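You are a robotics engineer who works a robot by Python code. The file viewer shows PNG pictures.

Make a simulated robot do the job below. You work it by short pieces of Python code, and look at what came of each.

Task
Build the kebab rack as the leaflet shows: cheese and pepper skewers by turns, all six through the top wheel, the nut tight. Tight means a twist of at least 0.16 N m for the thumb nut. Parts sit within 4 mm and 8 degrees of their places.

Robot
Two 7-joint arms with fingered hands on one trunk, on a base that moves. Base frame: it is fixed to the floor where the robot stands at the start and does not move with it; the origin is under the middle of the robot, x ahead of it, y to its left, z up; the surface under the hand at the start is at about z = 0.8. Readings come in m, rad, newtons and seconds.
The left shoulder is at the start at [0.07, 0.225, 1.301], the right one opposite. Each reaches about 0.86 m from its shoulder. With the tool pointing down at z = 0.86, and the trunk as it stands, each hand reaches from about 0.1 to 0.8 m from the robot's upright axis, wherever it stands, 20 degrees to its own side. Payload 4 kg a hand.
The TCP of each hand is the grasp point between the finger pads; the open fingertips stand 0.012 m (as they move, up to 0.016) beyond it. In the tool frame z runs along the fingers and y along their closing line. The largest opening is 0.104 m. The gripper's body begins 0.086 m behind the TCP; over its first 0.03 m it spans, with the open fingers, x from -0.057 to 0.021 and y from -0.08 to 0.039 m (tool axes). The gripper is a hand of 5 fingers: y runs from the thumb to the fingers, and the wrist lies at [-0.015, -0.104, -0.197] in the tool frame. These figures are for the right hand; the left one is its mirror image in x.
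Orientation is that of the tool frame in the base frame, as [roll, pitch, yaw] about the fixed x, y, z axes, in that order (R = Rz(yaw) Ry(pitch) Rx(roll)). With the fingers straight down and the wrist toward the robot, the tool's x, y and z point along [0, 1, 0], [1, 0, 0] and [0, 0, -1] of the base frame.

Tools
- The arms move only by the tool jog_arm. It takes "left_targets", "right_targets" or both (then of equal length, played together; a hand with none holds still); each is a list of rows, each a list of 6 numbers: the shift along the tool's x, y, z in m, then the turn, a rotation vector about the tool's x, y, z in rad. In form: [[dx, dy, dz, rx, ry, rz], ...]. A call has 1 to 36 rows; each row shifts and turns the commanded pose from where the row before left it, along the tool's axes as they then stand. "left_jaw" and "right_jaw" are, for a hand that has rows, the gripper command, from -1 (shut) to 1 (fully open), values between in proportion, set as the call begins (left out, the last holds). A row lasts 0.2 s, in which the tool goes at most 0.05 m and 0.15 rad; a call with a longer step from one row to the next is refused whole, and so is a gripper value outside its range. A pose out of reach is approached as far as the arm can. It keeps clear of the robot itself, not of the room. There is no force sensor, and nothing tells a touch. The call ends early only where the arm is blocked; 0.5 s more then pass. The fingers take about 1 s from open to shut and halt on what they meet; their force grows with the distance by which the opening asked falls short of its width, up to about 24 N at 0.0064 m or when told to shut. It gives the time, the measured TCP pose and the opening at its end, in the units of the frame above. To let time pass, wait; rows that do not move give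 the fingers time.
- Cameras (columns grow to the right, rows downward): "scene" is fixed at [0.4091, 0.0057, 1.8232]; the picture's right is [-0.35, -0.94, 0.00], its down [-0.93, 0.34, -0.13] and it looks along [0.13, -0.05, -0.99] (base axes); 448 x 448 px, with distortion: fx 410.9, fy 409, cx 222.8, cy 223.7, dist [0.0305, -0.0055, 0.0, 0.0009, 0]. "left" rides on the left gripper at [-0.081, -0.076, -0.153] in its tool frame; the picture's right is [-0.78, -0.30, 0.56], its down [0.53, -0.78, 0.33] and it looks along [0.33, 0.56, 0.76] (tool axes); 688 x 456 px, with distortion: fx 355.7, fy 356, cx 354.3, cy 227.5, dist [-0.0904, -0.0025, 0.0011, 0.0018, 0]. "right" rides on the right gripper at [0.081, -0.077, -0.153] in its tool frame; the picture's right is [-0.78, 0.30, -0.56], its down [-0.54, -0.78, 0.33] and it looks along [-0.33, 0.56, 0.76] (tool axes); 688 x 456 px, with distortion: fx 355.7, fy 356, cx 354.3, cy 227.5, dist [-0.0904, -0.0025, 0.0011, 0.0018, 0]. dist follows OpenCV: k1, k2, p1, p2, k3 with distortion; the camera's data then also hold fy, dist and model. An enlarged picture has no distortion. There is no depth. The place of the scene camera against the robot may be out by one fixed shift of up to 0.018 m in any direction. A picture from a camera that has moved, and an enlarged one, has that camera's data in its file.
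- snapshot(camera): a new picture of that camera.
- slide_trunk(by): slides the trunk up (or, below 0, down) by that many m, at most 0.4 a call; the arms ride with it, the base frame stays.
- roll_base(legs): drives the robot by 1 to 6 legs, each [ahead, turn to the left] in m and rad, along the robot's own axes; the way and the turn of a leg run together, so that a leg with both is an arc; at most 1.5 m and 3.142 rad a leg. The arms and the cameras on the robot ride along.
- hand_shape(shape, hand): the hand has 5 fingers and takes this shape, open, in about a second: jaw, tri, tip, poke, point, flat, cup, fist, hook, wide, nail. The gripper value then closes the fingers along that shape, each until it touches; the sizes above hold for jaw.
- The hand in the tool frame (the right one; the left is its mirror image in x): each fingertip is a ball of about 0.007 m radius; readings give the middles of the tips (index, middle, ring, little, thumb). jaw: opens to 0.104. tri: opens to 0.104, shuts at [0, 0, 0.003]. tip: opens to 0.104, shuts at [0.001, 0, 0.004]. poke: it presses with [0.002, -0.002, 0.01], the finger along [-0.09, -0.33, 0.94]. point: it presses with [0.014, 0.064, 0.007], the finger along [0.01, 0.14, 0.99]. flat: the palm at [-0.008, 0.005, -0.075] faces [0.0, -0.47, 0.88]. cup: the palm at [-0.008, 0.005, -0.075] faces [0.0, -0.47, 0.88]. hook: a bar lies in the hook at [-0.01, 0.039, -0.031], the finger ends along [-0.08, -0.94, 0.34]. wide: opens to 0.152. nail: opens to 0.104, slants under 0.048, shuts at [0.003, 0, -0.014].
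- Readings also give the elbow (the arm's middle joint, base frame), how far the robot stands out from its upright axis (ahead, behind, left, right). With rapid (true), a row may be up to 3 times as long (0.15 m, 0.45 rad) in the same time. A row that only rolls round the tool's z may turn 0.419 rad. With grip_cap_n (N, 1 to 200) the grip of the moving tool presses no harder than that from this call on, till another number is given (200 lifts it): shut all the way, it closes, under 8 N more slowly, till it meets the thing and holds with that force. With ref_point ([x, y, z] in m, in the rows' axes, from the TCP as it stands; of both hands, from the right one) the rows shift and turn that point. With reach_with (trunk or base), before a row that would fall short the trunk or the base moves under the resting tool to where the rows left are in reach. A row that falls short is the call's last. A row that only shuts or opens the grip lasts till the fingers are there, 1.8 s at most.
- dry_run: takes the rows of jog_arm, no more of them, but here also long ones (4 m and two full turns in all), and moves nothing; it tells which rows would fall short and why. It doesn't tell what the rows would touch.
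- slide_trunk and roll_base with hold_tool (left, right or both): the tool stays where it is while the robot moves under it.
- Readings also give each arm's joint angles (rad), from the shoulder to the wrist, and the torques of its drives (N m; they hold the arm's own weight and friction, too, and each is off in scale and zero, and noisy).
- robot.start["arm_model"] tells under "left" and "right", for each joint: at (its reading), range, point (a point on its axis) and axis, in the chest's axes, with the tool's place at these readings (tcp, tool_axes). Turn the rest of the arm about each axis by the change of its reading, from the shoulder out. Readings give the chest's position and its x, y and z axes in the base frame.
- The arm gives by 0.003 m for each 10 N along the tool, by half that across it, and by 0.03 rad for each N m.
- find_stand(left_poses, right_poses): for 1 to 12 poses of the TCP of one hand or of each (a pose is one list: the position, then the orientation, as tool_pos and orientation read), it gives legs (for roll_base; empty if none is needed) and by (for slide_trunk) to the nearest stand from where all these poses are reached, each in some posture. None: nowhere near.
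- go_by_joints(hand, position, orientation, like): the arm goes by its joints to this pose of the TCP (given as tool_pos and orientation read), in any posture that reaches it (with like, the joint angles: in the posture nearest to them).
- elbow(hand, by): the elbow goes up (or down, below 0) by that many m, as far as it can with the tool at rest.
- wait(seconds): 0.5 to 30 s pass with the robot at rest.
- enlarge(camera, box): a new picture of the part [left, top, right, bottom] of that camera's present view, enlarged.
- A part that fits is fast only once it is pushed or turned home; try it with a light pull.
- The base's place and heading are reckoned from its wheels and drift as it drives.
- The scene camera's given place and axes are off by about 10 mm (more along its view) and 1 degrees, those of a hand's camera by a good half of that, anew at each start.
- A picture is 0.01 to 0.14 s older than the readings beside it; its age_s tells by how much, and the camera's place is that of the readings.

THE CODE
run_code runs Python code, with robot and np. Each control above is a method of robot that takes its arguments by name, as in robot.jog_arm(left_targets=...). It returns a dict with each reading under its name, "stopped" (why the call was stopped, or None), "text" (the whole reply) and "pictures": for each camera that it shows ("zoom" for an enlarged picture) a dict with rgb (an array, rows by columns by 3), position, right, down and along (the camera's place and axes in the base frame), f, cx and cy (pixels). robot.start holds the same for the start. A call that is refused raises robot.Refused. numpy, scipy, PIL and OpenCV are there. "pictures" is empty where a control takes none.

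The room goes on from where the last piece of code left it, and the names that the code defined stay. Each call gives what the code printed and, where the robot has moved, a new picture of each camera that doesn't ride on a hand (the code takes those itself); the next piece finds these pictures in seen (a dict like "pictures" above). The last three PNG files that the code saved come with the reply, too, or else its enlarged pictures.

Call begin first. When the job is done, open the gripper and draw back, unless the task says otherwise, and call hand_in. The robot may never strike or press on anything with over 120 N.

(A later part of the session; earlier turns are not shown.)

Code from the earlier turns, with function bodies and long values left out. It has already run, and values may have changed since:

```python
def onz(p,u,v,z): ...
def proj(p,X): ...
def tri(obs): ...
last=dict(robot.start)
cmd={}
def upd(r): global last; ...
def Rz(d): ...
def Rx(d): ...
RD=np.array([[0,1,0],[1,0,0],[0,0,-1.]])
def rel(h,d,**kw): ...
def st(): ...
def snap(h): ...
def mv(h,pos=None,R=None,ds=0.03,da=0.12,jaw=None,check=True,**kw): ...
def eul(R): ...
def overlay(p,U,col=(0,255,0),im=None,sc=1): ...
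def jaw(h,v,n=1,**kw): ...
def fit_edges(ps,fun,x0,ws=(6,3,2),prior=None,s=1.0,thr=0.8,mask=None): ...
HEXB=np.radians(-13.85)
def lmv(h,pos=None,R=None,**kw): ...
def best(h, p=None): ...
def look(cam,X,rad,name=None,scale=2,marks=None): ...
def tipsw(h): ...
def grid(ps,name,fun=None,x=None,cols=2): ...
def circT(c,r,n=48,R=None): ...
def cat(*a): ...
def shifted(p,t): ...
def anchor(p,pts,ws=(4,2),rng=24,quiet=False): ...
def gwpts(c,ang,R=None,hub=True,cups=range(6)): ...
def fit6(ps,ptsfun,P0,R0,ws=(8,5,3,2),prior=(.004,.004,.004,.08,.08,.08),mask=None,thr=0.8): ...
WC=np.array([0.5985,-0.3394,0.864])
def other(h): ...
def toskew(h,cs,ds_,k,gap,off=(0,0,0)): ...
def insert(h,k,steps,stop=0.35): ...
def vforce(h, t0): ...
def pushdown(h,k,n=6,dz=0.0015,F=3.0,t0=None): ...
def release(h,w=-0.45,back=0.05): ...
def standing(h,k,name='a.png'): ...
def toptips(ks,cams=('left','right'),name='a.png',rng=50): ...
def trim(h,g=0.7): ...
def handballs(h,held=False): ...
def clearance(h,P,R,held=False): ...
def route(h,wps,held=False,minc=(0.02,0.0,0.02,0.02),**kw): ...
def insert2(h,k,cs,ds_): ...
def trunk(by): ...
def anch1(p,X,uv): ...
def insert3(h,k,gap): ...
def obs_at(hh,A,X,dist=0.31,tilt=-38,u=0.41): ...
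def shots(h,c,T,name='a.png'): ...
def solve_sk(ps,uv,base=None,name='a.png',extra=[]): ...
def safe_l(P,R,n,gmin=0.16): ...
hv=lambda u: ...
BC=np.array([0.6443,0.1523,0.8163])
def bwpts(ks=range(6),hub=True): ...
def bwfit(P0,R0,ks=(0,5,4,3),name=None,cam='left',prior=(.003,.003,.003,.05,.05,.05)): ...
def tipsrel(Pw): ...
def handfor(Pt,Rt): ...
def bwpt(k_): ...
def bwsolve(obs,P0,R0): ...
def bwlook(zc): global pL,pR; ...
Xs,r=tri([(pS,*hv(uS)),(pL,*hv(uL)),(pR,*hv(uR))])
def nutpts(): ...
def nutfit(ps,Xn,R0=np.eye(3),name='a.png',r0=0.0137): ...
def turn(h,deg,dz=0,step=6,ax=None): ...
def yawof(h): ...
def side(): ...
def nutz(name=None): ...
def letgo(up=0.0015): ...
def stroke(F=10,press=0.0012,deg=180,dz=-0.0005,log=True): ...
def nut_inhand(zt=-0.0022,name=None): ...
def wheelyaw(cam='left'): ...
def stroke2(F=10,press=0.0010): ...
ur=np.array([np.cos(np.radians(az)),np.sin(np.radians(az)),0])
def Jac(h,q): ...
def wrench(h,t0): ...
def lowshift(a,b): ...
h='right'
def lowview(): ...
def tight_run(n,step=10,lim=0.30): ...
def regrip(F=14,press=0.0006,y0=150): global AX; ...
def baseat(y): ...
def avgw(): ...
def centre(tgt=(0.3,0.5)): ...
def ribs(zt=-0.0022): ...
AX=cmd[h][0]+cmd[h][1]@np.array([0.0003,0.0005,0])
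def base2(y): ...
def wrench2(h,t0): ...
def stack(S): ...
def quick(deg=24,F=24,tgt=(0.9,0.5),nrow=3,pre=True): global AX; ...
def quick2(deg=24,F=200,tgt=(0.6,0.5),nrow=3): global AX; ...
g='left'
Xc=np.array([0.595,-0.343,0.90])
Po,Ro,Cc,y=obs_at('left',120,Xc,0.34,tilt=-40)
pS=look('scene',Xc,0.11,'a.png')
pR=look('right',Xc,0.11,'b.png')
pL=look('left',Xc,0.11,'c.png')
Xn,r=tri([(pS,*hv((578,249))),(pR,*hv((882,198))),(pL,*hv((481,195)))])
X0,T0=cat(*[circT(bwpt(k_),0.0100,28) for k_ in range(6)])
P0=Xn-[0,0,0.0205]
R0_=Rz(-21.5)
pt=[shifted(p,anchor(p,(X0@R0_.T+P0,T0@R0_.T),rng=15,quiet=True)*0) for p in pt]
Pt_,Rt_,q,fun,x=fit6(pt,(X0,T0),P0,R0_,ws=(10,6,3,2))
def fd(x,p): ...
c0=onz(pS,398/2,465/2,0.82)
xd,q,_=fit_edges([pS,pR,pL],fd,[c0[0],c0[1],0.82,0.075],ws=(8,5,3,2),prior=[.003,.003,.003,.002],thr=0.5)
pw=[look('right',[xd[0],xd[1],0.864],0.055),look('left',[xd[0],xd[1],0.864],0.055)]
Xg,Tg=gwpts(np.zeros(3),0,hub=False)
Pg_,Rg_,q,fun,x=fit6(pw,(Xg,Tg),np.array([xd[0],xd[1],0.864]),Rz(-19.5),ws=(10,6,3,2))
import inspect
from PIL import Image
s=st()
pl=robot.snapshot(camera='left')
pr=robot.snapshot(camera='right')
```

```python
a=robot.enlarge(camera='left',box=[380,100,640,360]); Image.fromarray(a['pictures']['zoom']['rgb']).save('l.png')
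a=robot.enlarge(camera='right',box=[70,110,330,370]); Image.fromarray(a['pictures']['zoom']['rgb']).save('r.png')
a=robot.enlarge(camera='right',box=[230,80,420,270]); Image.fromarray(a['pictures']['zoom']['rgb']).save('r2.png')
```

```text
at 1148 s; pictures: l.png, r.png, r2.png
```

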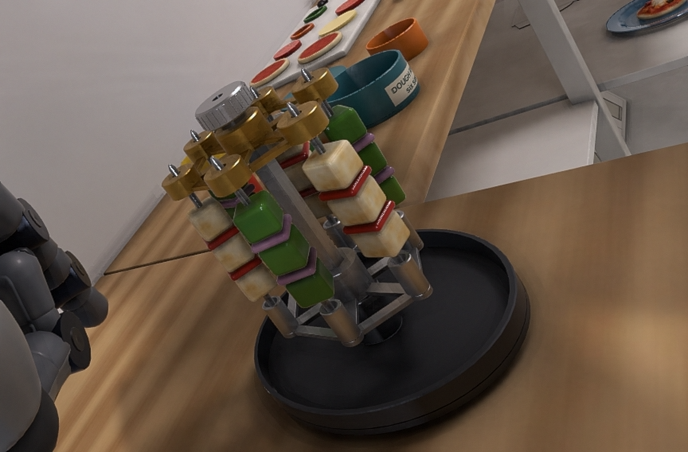

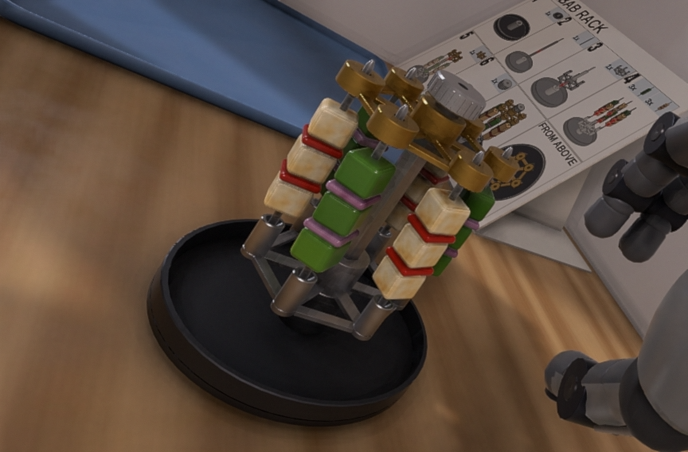

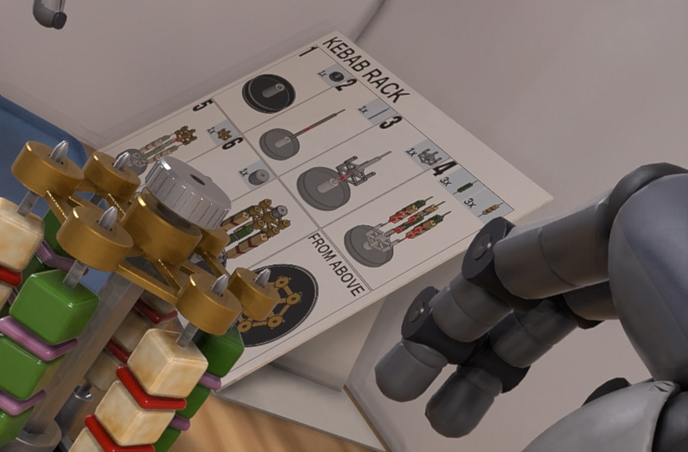

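```python
import types
fns=[k for k,v in globals().items() if isinstance(v,types.FunctionType) and v.__module__ in (None,'__main__','builtins') or (isinstance(v,types.FunctionType) and v.__globals__ is globals())]
print(fns)
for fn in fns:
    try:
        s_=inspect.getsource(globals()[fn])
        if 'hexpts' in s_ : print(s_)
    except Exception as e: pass
qa=look('left',np.array([0.5965,-0.3435,0.89]),0.035,'l.png',scale=1.5) if False else None
for cam,nm in (('left','l.png'),('right','r.png')):
    q=look(cam,np.array([0.5965,-0.3435,0.875]),0.05)
    im=q['rgb'].astype(float); im=np.clip(255*(im/255)**0.6*1.2,0,255).astype(np.uint8)
    Image.fromarray(im).resize((im.shape[1]*2,im.shape[0]*2),Image.LANCZOS).save(nm)
```

```text
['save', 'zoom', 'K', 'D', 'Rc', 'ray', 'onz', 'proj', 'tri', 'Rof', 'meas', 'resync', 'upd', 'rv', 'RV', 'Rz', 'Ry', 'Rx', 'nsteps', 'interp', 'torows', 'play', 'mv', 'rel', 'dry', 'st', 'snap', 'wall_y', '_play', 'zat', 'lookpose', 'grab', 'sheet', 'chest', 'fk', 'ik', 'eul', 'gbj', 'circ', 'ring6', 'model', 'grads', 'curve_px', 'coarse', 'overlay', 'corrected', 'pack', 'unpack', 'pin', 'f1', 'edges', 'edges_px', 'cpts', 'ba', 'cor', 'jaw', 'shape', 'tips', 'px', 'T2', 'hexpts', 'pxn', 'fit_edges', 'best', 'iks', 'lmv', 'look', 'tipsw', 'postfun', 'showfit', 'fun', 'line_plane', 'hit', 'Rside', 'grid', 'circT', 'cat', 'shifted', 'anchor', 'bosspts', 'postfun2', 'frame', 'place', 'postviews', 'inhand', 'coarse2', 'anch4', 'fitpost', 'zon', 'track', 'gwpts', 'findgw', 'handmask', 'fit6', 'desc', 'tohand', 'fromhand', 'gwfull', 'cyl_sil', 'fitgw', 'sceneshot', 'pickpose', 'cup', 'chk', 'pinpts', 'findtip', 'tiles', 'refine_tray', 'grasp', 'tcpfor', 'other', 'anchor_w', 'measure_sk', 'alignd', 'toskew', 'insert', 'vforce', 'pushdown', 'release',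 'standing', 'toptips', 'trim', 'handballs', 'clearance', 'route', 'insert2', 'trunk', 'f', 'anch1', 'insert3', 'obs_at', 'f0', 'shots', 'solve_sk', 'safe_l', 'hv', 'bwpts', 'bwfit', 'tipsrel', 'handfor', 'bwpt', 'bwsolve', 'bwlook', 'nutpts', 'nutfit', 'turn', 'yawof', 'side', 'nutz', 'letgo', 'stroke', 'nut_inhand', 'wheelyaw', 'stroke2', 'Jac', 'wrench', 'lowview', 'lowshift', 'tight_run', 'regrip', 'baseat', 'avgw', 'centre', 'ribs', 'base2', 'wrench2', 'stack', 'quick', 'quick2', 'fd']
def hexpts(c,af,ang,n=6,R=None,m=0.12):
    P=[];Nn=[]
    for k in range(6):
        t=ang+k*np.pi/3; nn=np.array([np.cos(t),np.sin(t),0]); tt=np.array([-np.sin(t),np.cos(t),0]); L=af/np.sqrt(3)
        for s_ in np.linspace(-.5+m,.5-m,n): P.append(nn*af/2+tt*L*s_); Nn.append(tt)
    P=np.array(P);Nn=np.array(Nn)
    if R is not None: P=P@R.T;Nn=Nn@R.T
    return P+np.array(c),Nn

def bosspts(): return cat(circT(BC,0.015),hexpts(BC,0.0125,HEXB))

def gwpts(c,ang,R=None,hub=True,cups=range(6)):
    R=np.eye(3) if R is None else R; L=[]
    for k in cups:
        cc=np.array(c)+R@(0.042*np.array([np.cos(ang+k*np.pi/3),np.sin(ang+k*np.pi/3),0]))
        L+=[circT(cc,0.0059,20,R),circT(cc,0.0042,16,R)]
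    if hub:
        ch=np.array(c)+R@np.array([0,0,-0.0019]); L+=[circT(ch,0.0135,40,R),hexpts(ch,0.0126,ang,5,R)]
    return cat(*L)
at 1148 s; pictures: l.png, r.png
```

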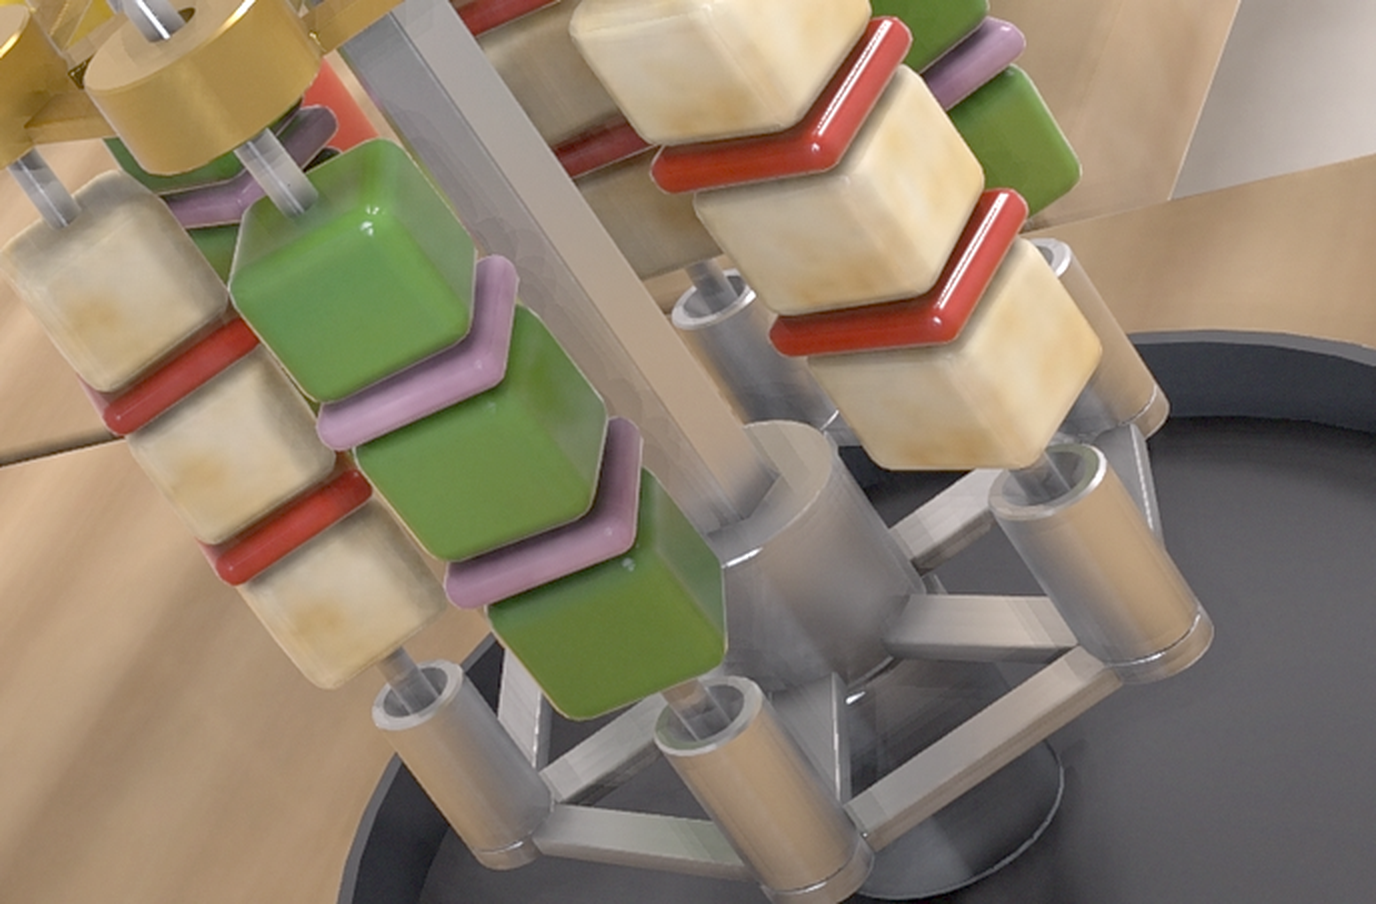

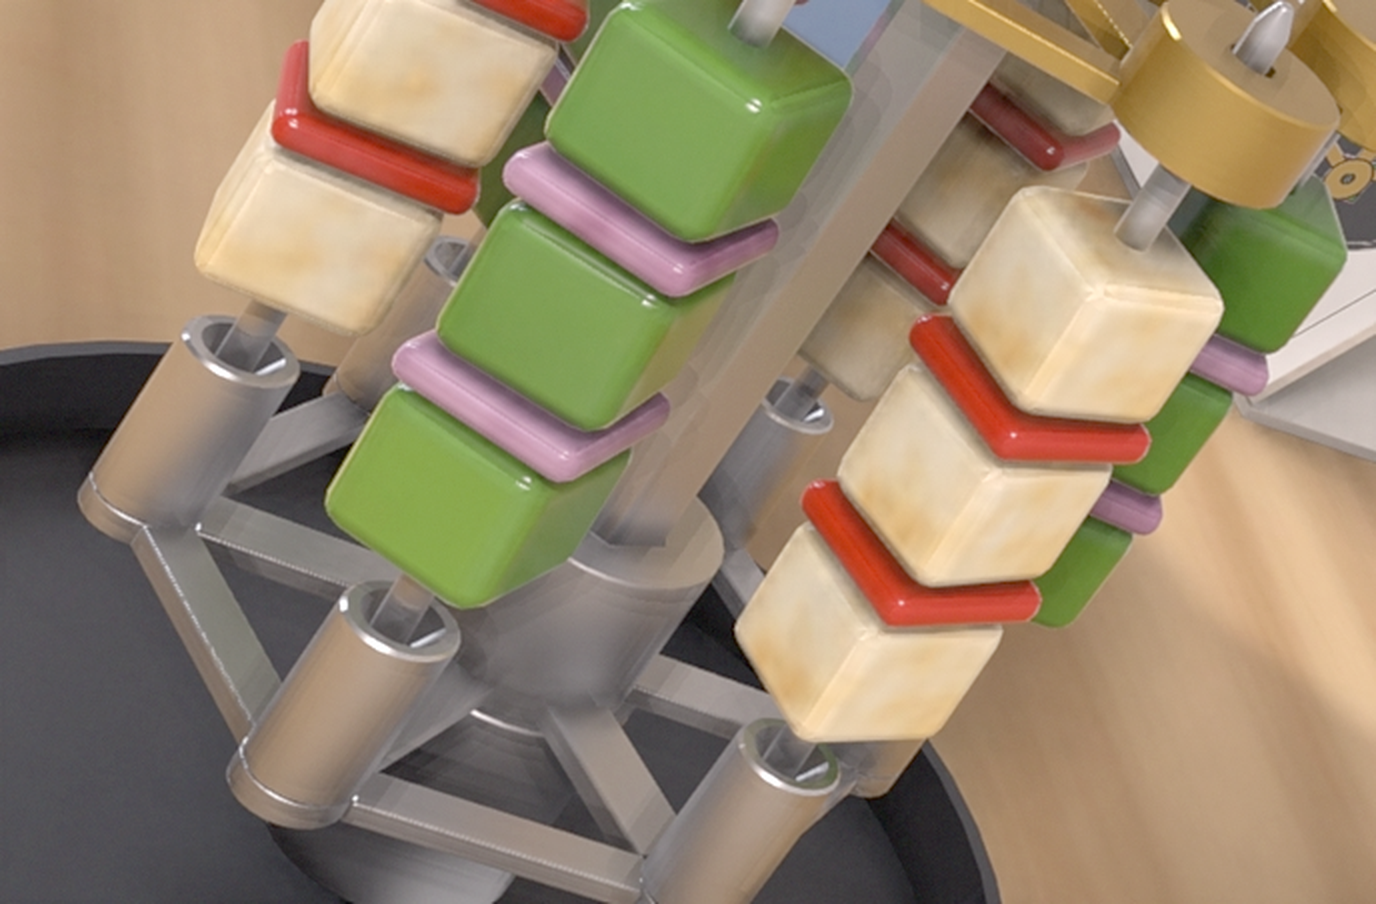

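```python
print(HEXB,np.degrees(HEXB),BC)
from scipy.ndimage import map_coordinates
def poststrip(cam,z0=0.865,z1=0.945,c=np.array([0.5963,-0.3435]),rad=0.05):
    q=look(cam,np.array([c[0],c[1],(z0+z1)/2]),rad)
    Cp=np.array(q['position']); d=Cp[:2]-c; d/=np.linalg.norm(d); t=np.array([-d[1],d[0]])
    us=np.arange(-0.02,0.02,0.00005); zs=np.arange(z1,z0,-0.0001)
    P=np.array([[[c[0]+t[0]*u,c[1]+t[1]*u,z] for u in us] for z in zs]).reshape(-1,3); U=proj(q,P)
    im=np.stack([map_coordinates(q['rgb'][...,k].astype(float),[U[:,1],U[:,0]],order=1).reshape(len(zs),len(us)) for k in range(3)],-1)
    return im,us,zs,np.degrees(np.arctan2(d[1],d[0])),np.linalg.norm(Cp[:2]-c),Cp
ims=[]
PS={}
for cam in ('left','right'):
    im,us,zs,az,dist,Cp=poststrip(cam); PS[cam]=(im,us,zs,az,dist); print(cam,az,dist,Cp)
    ims.append(np.clip(255*(im/255)**0.6*1.25,0,255).astype(np.uint8))
Image.fromarray(np.hstack(ims)).save('l.png')
```

```text
-0.24172810140121465 -13.85 [0.6443 0.1523 0.8163]
left 119.12058678085818 0.31496428892054545 [ 0.443  -0.0683  1.0483]
right -125.01136373848847 0.3123541687562332 [ 0.4171 -0.5993  1.0483]
at 1148 s; pictures: l.png
```

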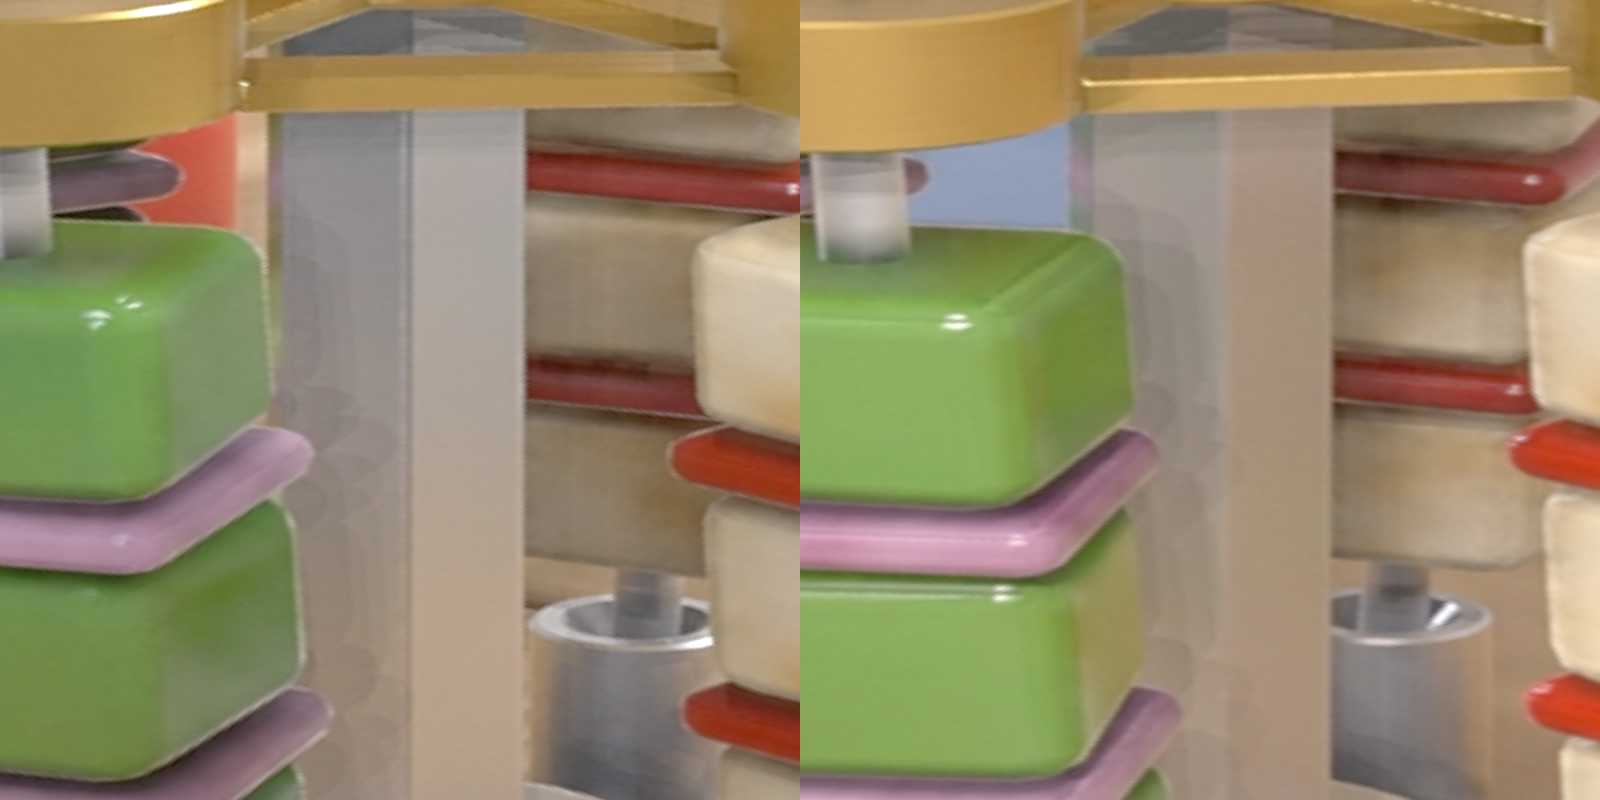

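```python
print(Xs,Xn,WC,h,AX)
print(cmd['right'][0],eul(cmd['right'][1]) if True else '', yawof('right'))
TW=np.array([0.5959,-0.3434,0.9595]); LW=np.array([0.5967,-0.3430,0.8625])
def yaws(cam='left',y0=-25.8,y1=-19.2,ks=range(6)):
    p=look(cam,TW,0.055); X0,T0=cat(*[circT(bwpt(k_),0.0100,28) for k_ in ks],*[circT(bwpt(k_),0.0026,12) for k_ in ks])
    Rr=Rz(y0); p=shifted(p,anchor(p,(X0@Rr.T+TW,T0@Rr.T),rng=25,quiet=True))
    Pw,Rw,q,fun,x=fit6([p],(X0,T0),TW,Rr,ws=(8,6,3,2),prior=(.001,.001,.001,.003,.003,.06)); ya=np.degrees(np.arctan2(Rw[1,0],Rw[0,0])); ia=overlay(p,proj(p,fun(x,p)[0]))
    p=look(cam,LW,0.055); X0,T0=gwpts(np.zeros(3),0,hub=False)
    Rr=Rz(y1); p=shifted(p,anchor(p,(X0@Rr.T+LW,T0@Rr.T),rng=25,quiet=True))
    Pw,Rw,q,fun,x=fit6([p],(X0,T0),LW,Rr,ws=(8,6,3,2),prior=(.001,.001,.001,.003,.003,.06)); yb=np.degrees(np.arctan2(Rw[1,0],Rw[0,0])); ib=overlay(p,proj(p,fun(x,p)[0]))
    return ya,yb,ia,ib
ya,yb,ia,ib=yaws('left'); print('left',ya,yb)
ya2,yb2,ia2,ib2=yaws('right'); print('right',ya2,yb2)
Image.fromarray(np.vstack([np.hstack([ia,ib]),np.hstack([ia2,ib2])])).save('l.png')
NUT0=look('left',Xn-[0,0,0.008],0.03); Image.fromarray(NUT0['rgb']).resize((1376,904),Image.LANCZOS).save('r.png')
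```

```text
[ 0.5978 -0.34    0.977 ] [ 0.5964 -0.3437  0.9813] [ 0.5985 -0.3394  0.864 ] right [ 0.5965 -0.3428  0.9788]
[ 0.5756 -0.5083  0.9824] [2.4434609527920603, 0.0, 2.5487651104422966] 56.03348379853879
left -25.733941368269104 -19.813145277761937
right -25.744794315960313 -18.814154527133116
at 1148 s; pictures: l.png, r.png
```

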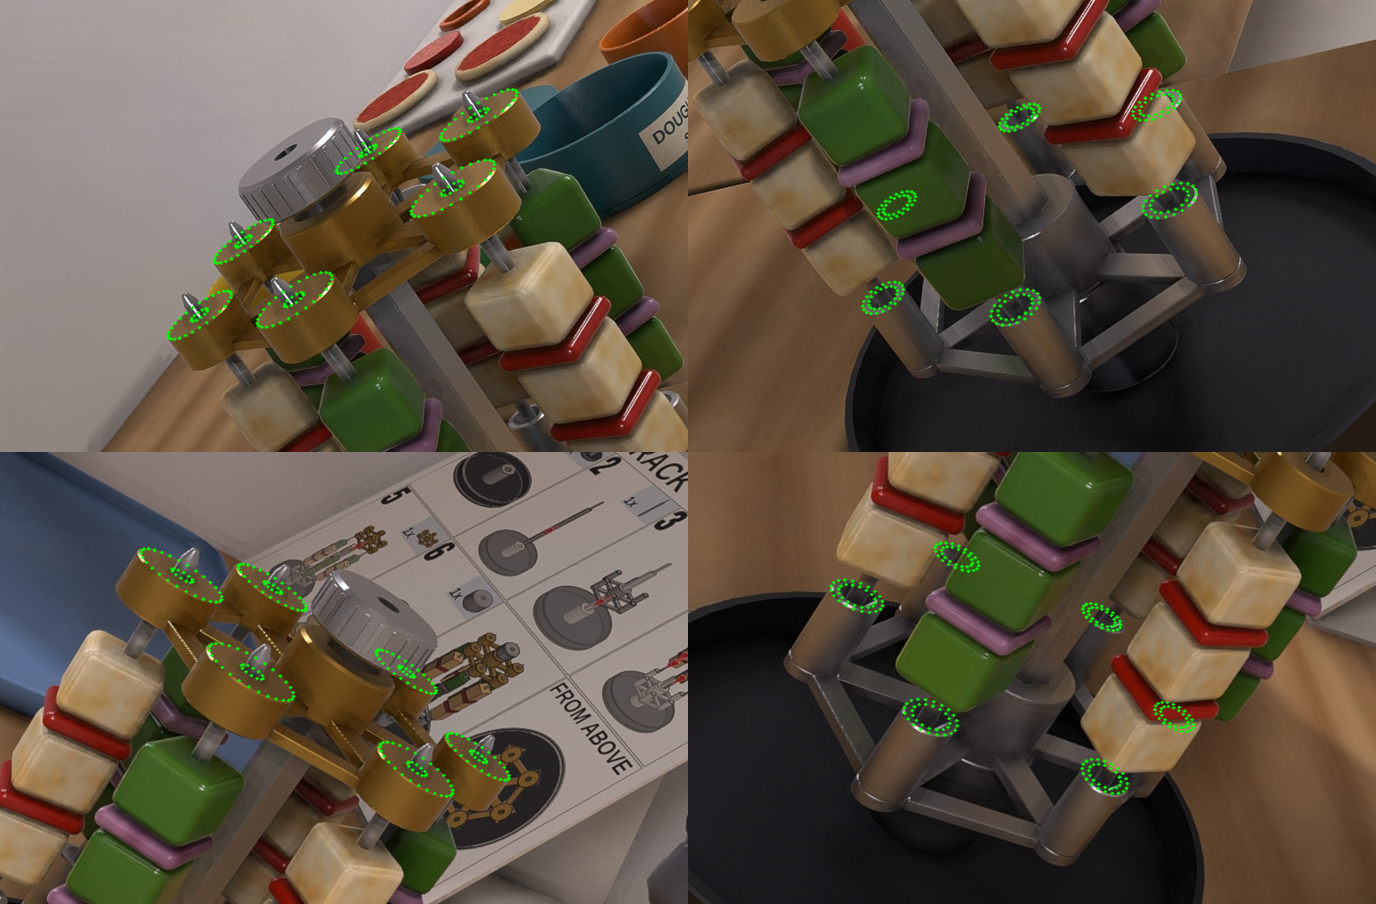

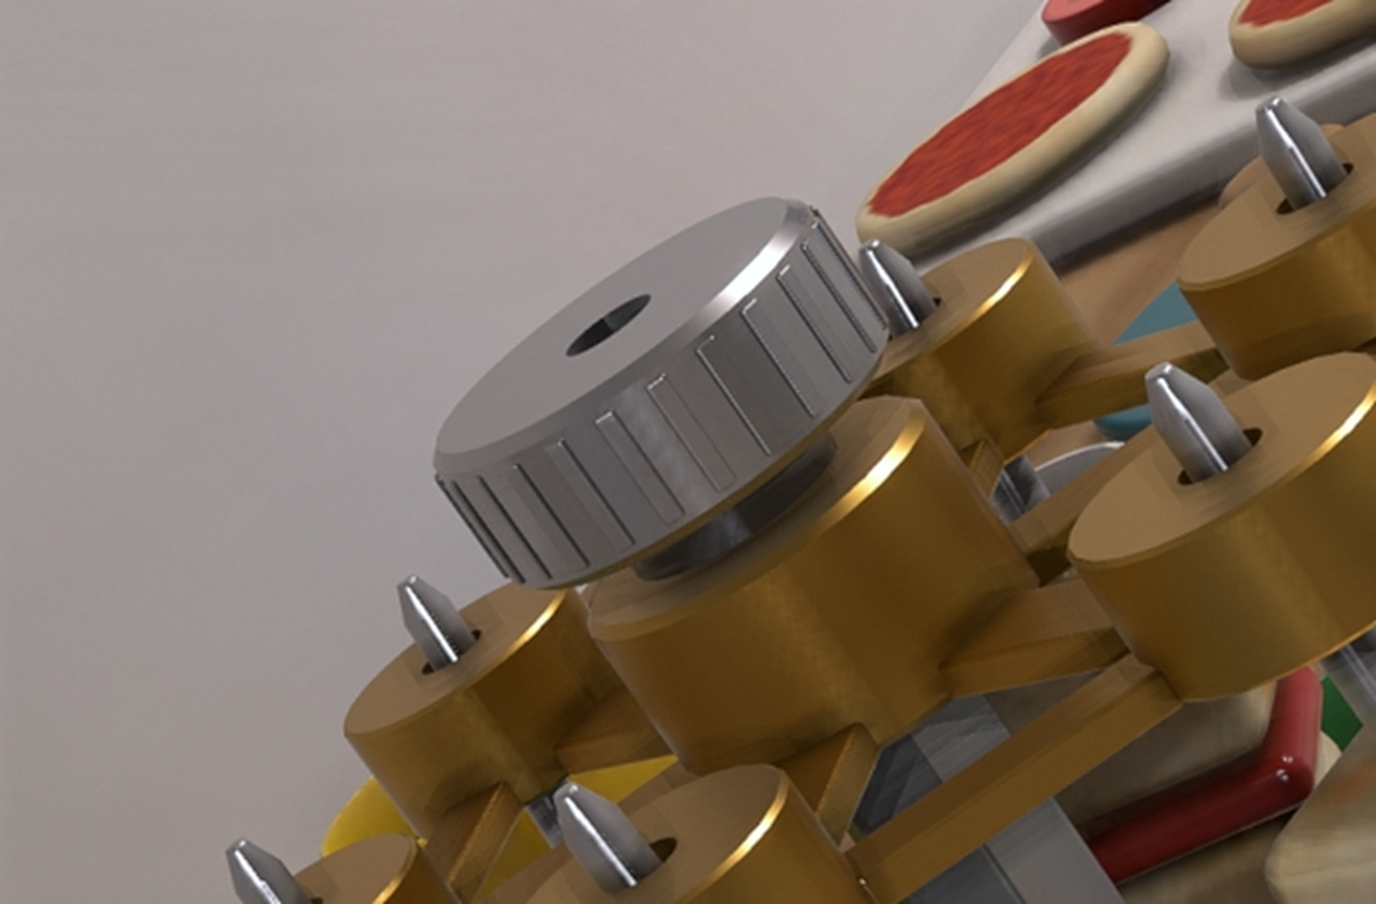

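```python
h='right'
OBS_R=(cmd['right'][0].copy(),cmd['right'][1].copy())
def nutphase(cam='left'):
    p=look(cam,Xn-[0,0,0.008],0.03); pts=cat(circT(Xn,0.0140,60),circT(Xn,0.0033,20)); t=anchor(p,pts,rng=45,quiet=True); q=shifted(p,t)
    az=np.arctan2(*(np.array(q['position'])-Xn)[[1,0]])
    th=az+np.radians(np.arange(-50,50,0.125)); zz=np.linspace(-0.001,-0.010,50)
    Pp=np.array([[Xn+[0.0152*np.cos(a),0.0152*np.sin(a),z_] for a in th] for z_ in zz]).reshape(-1,3); U=proj(q,Pp)
    strip=np.stack([map_coordinates(p['rgb'][...,c_].astype(float),[U[:,1],U[:,0]],order=1).reshape(len(zz),len(th)) for c_ in range(3)],-1)
    return np.clip(strip*1.7,0,255).astype(np.uint8),-t*1000,np.degrees(az)
NP0=nutphase(); print(NP0[1:])
Rn_=Rz(110)@RD
P1=OBS_R[0]+[0,0,0.06]
ok=route('right',[(P1,OBS_R[1]),([0.5964,-0.3437,1.04],Rn_)])
print(ok); st()
Image.fromarray(NP0[0]).save('r.png')
p=snap('left'); Image.fromarray(p['rgb']).save('l.png')
```

```text
(array([ 0.187 ,  0.1977, -0.3847]), np.float64(119.16650621363469))
True
left [ 0.5922 -0.1776  0.9797] err [-0.106  -1.0412 -2.6588] [0.1245 0.1969 0.0372] w 0.0001 
   q [0.04, 0.269, -0.218, 1.895, 1.194, -0.813, -0.888] elb [0.2341, 0.1359, 0.9945]
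right [ 0.5955 -0.3427  1.0414] err [-0.9  1.   1.4] [ 0.1506  0.3586 -0.4288] w 0.0421 
   q [1.173, 0.531, -1.122, 1.311, 1.813, -1.567, -1.342] elb [0.3697, -0.5741, 1.2064]
t 1151.0 chest [0.0853, -0.1518, 1.3113] [0.0882, -0.1522, -0.152] [0.657, 0.27, 0.374, 0.456]
at 1151 s; pictures: scene, r.png, l.png
```

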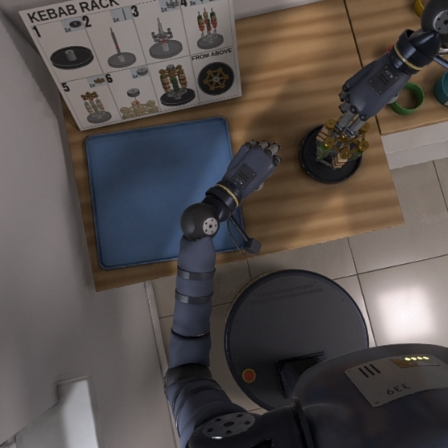

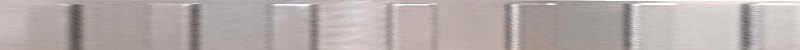

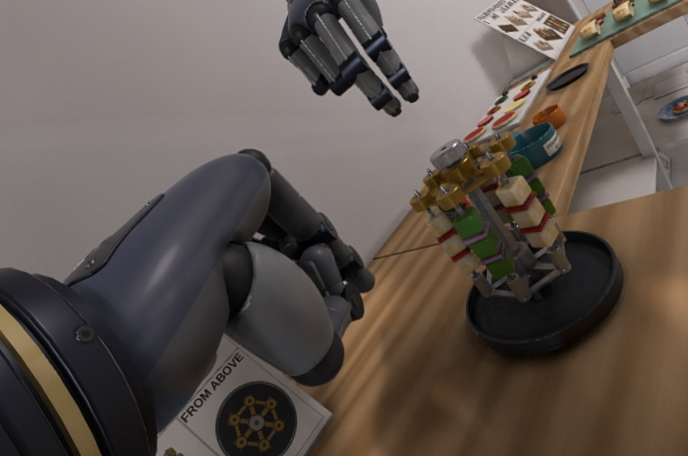

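```python
trim('right',0.7) if False else None
mv('right',[0.5964,-0.3437,0.997],Rn_,ds=0.012); print(best('right')[0])
a,im0=nut_inhand(zt=best('right')[0][2]-Xn[2]); print(a)
Image.fromarray(im0).save('r.png')
p=look('left',Xn,0.06); Image.fromarray(p['rgb']).save('l.png')
print(tipsw('right'))
```

```text
[ 0.5957 -0.3428  0.9965]
[-0.1258 -1.0796]
[[ 0.5772 -0.3197  0.9926]
 [ 0.5937 -0.315   0.9931]
 [ 0.6221 -0.3413  1.0525]
 [ 0.632  -0.3385  1.0586]
 [ 0.6058 -0.3701  0.9931]]
at 1152 s; pictures: scene, r.png, l.png
```

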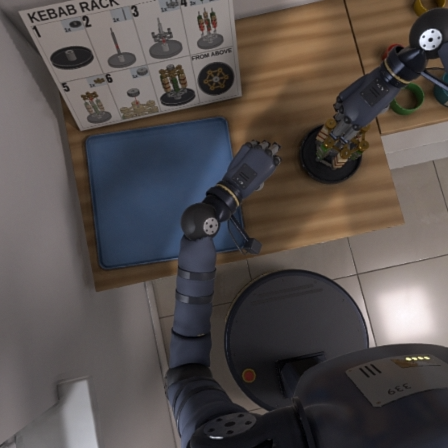

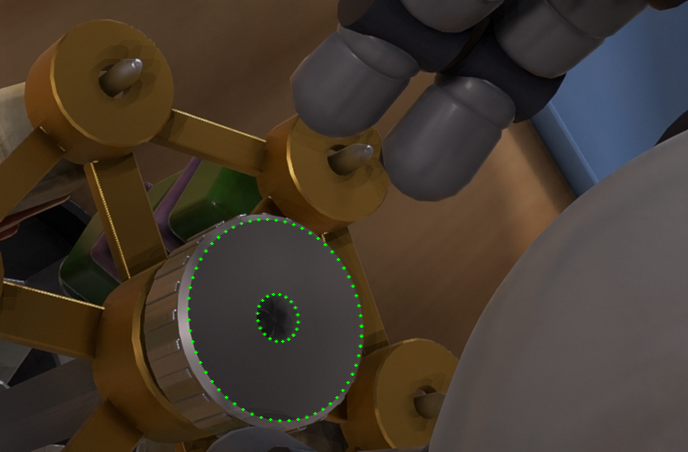

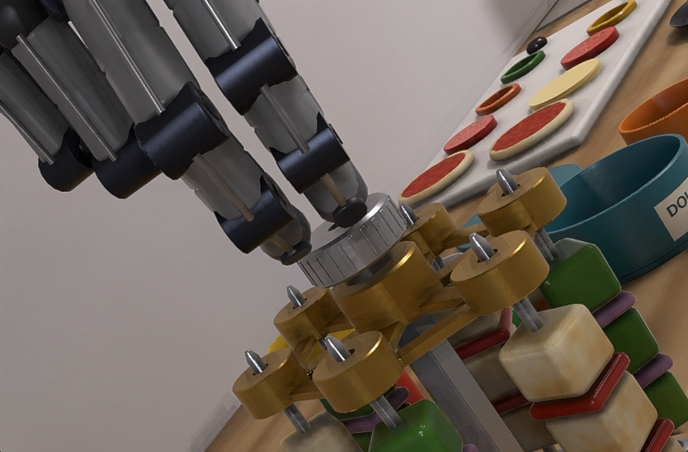

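```python
mv('right',[0.5964,-0.3437,0.9795],Rn_,ds=0.008); print(best('right')[0])
centre((0.3,0.0))
AX=cmd[h][0]+cmd[h][1]@np.array([0.0003,0.0,0])
y_a=yaws('left'); print('before',y_a[:2])
jaw(h,-1,grip_cap_n=3); print(last['right_width'],last.get('stopped'))
a1,s1,im1=ribs(); y_b=yaws('left'); print('gripped',a1,y_b[:2])
turn(h,3.0,0,step=1.6)
a2,s2,im2=ribs(); y_c=yaws('left',y0=-24); print('turned',a2,y_c[:2],last['right_width'])
Image.fromarray(np.vstack([np.hstack([y_b[2],y_b[3]]),np.hstack([y_c[2],y_c[3]])])).save('l.png')
Image.fromarray(np.hstack([im1,im2])).save('r.png')
```

```text
[ 0.5971 -0.3438  0.9795]
inhand [ 0.3  -0.89] [ 0.5971 -0.3438  0.9795]
inhand [ 0.05 -0.19] [ 0.5958 -0.3437  0.9804]
before (np.float64(-25.660673810205658), np.float64(-19.807984026958234))
0.0235 None
gripped [-0.1374 -0.8941] (np.float64(-25.60822342155995), np.float64(-19.799981867985466))
turned [-0.3003 -0.7303] (np.float64(-24.027194787094125), np.float64(-19.736781427412577)) 0.025
at 1156 s; pictures: scene, l.png, r.png
```

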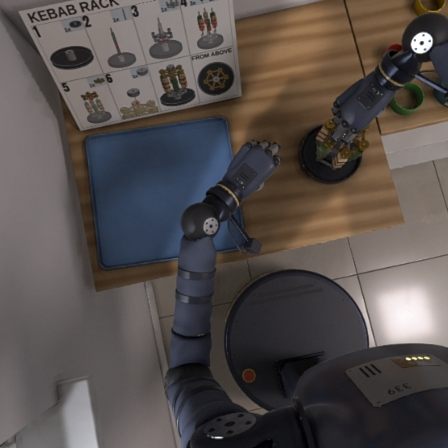

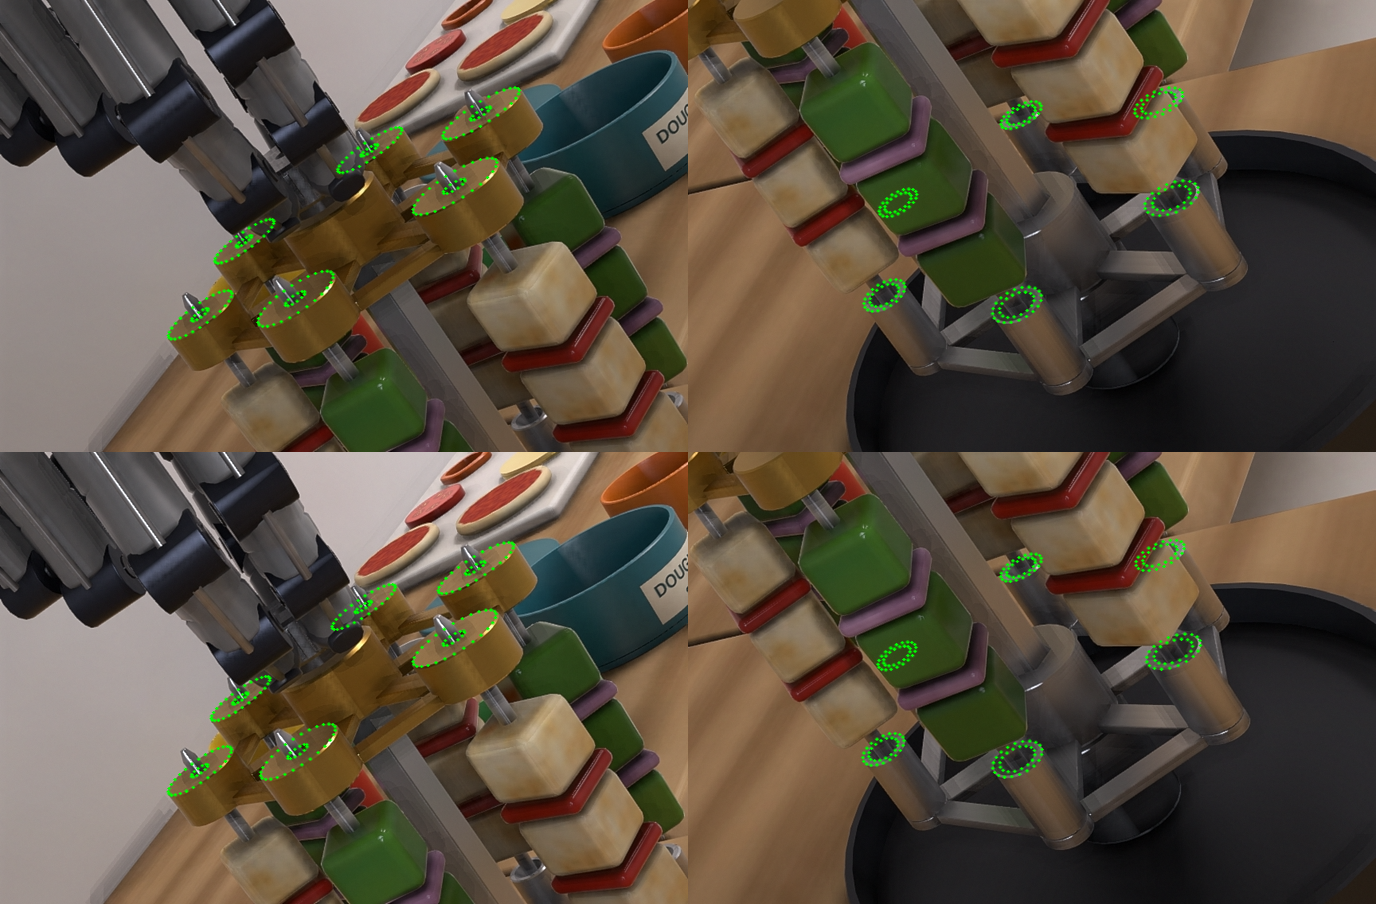

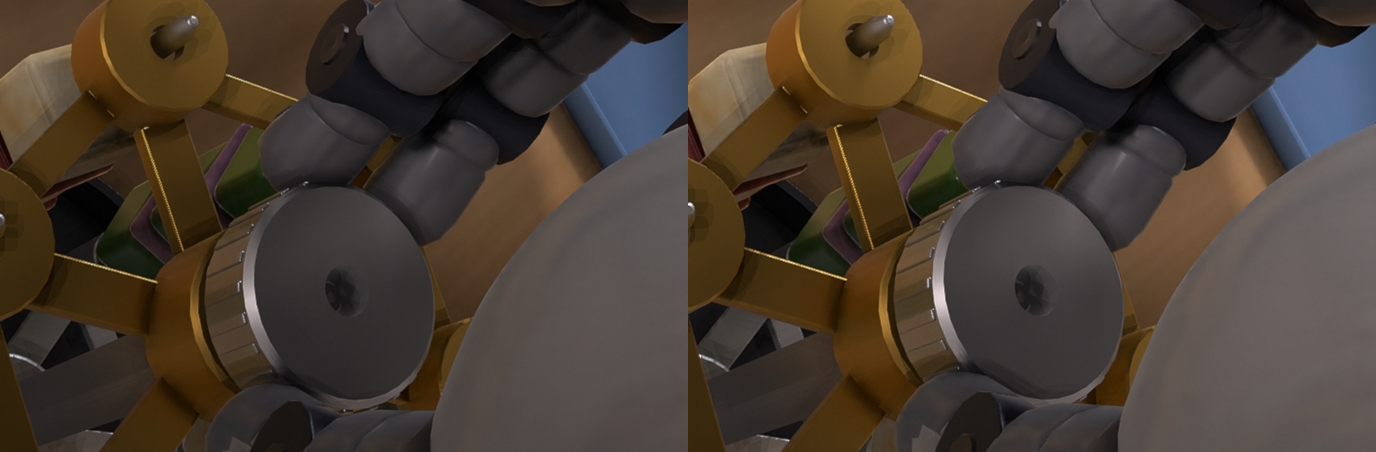

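```python
SS=[s1,s2]; yt=y_c[0]
for i in range(4):
    e=-19.6-yt
    if e<0.5: break
    d=min(2.5,e); turn(h,d,0,step=1.6)
    a3,s3,im3=ribs(); SS.append(s3); y_d=yaws('left',y0=yt+d*0.8); print('turned',round(d,2),a3,y_d[:2],last['right_width'],yawof(h),last.get('stopped'))
    if y_d[0]-yt<0.3*d or abs(y_d[1]+19.8)>1.0: yt=y_d[0]; print('not following'); break
    yt=y_d[0]
Image.fromarray(np.hstack([y_d[2],y_d[3]])).save('l.png')
Image.fromarray(np.hstack([im1,im3])).save('r.png')
Image.fromarray(np.vstack(SS)).resize((1200,120*len(SS))).save('r2.png')
```

```text
turned 2.5 [-0.3041 -0.7482] (np.float64(-22.35897947669769), np.float64(-19.77942114583791)) 0.0251 115.49999999999999 None
turned 2.5 [-0.5004 -0.5021] (np.float64(-19.024867061755526), np.float64(-19.87263328874704)) 0.0256 117.99999999999999 None
at 1157 s; pictures: scene, l.png, r.png, r2.png
```

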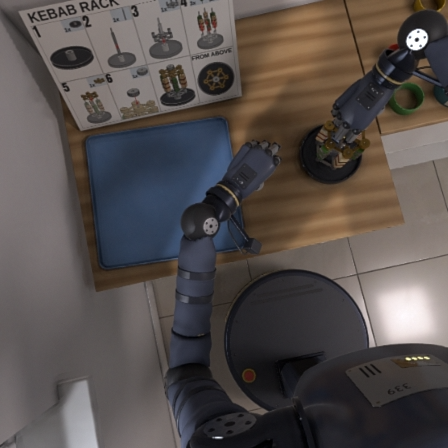

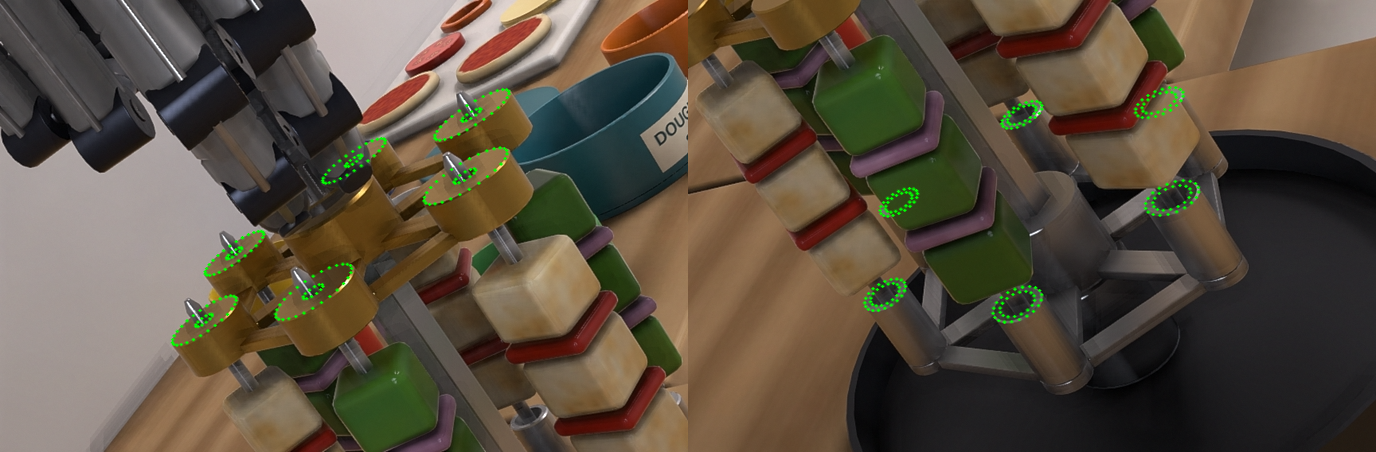

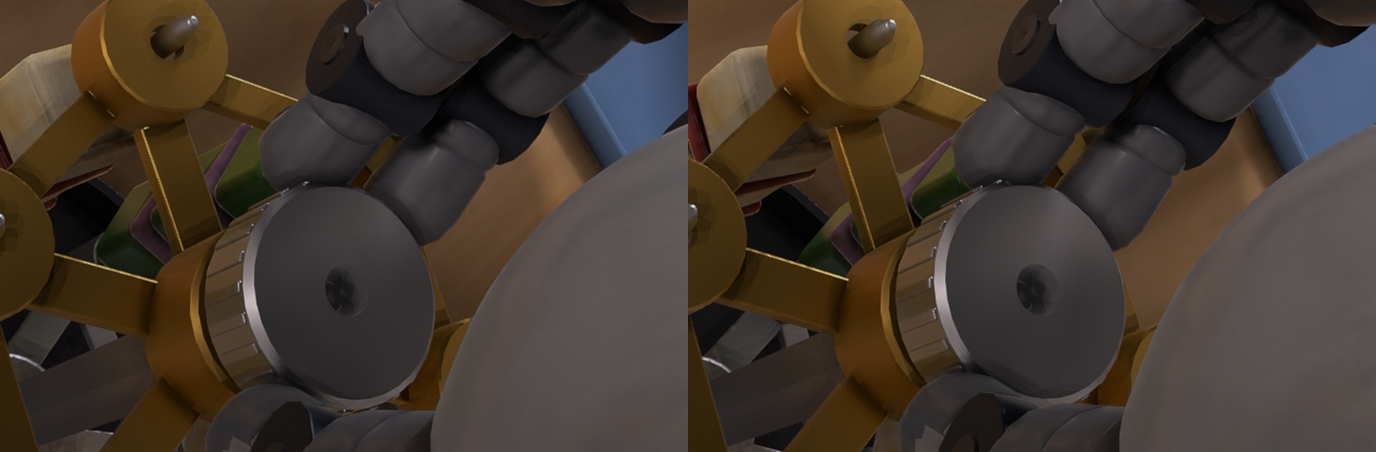

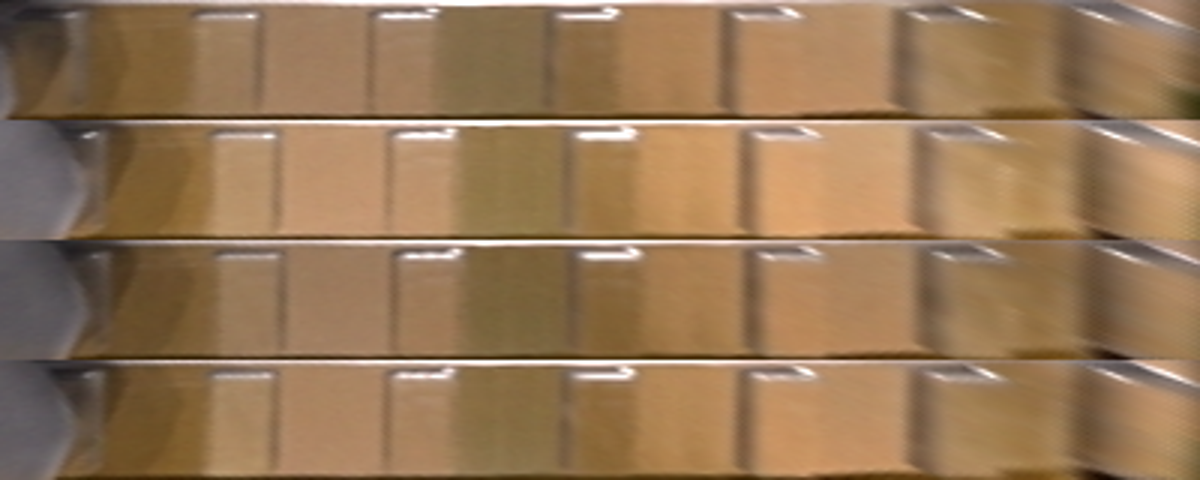

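```python
jaw(h,-0.2,grip_cap_n=200); print(last['right_width'])
rel(h,[0,0,0.02],ds=0.008); rel(h,[0,0,0.04])
ok=route('right',[(P1,OBS_R[1]),OBS_R]); print(ok)
upd(robot.wait(seconds=2))
ya,yb,ia,ib=yaws('left',y0=-19.3); print('left',ya,yb)
ya2,yb2,ia2,ib2=yaws('right',y0=-19.3); print('right',ya2,yb2)
Image.fromarray(np.vstack([np.hstack([ia,ib]),np.hstack([ia2,ib2])])).save('l.png')
NP1=nutphase(); print(NP1[1:])
Image.fromarray(np.vstack([NP0[0],NP1[0]])).resize((1600,200)).save('r.png')
ims=[]
for cam in ('left','right'):
    im,us,zs,az,dist,Cp=poststrip(cam); print(cam,az,dist,Cp)
    ims.append(np.clip(255*(im/255)**0.6*1.25,0,255).astype(np.uint8))
Image.fromarray(np.hstack(ims)).save('r2.png')
```

```text
0.0419
True
left -18.79154382022654 -19.859922071101863
right -18.755009774759795 -18.764577256876457
(array([-0.4331, -0.0341, -0.8559]), np.float64(119.1080253114004))
left 119.18120047331747 0.314801456337284 [ 0.4428 -0.0687  1.0481]
right -124.9669523165086 0.31059947946854666 [ 0.4183 -0.598   1.0495]
at 1166 s; pictures: scene, l.png, r.png, r2.png
```

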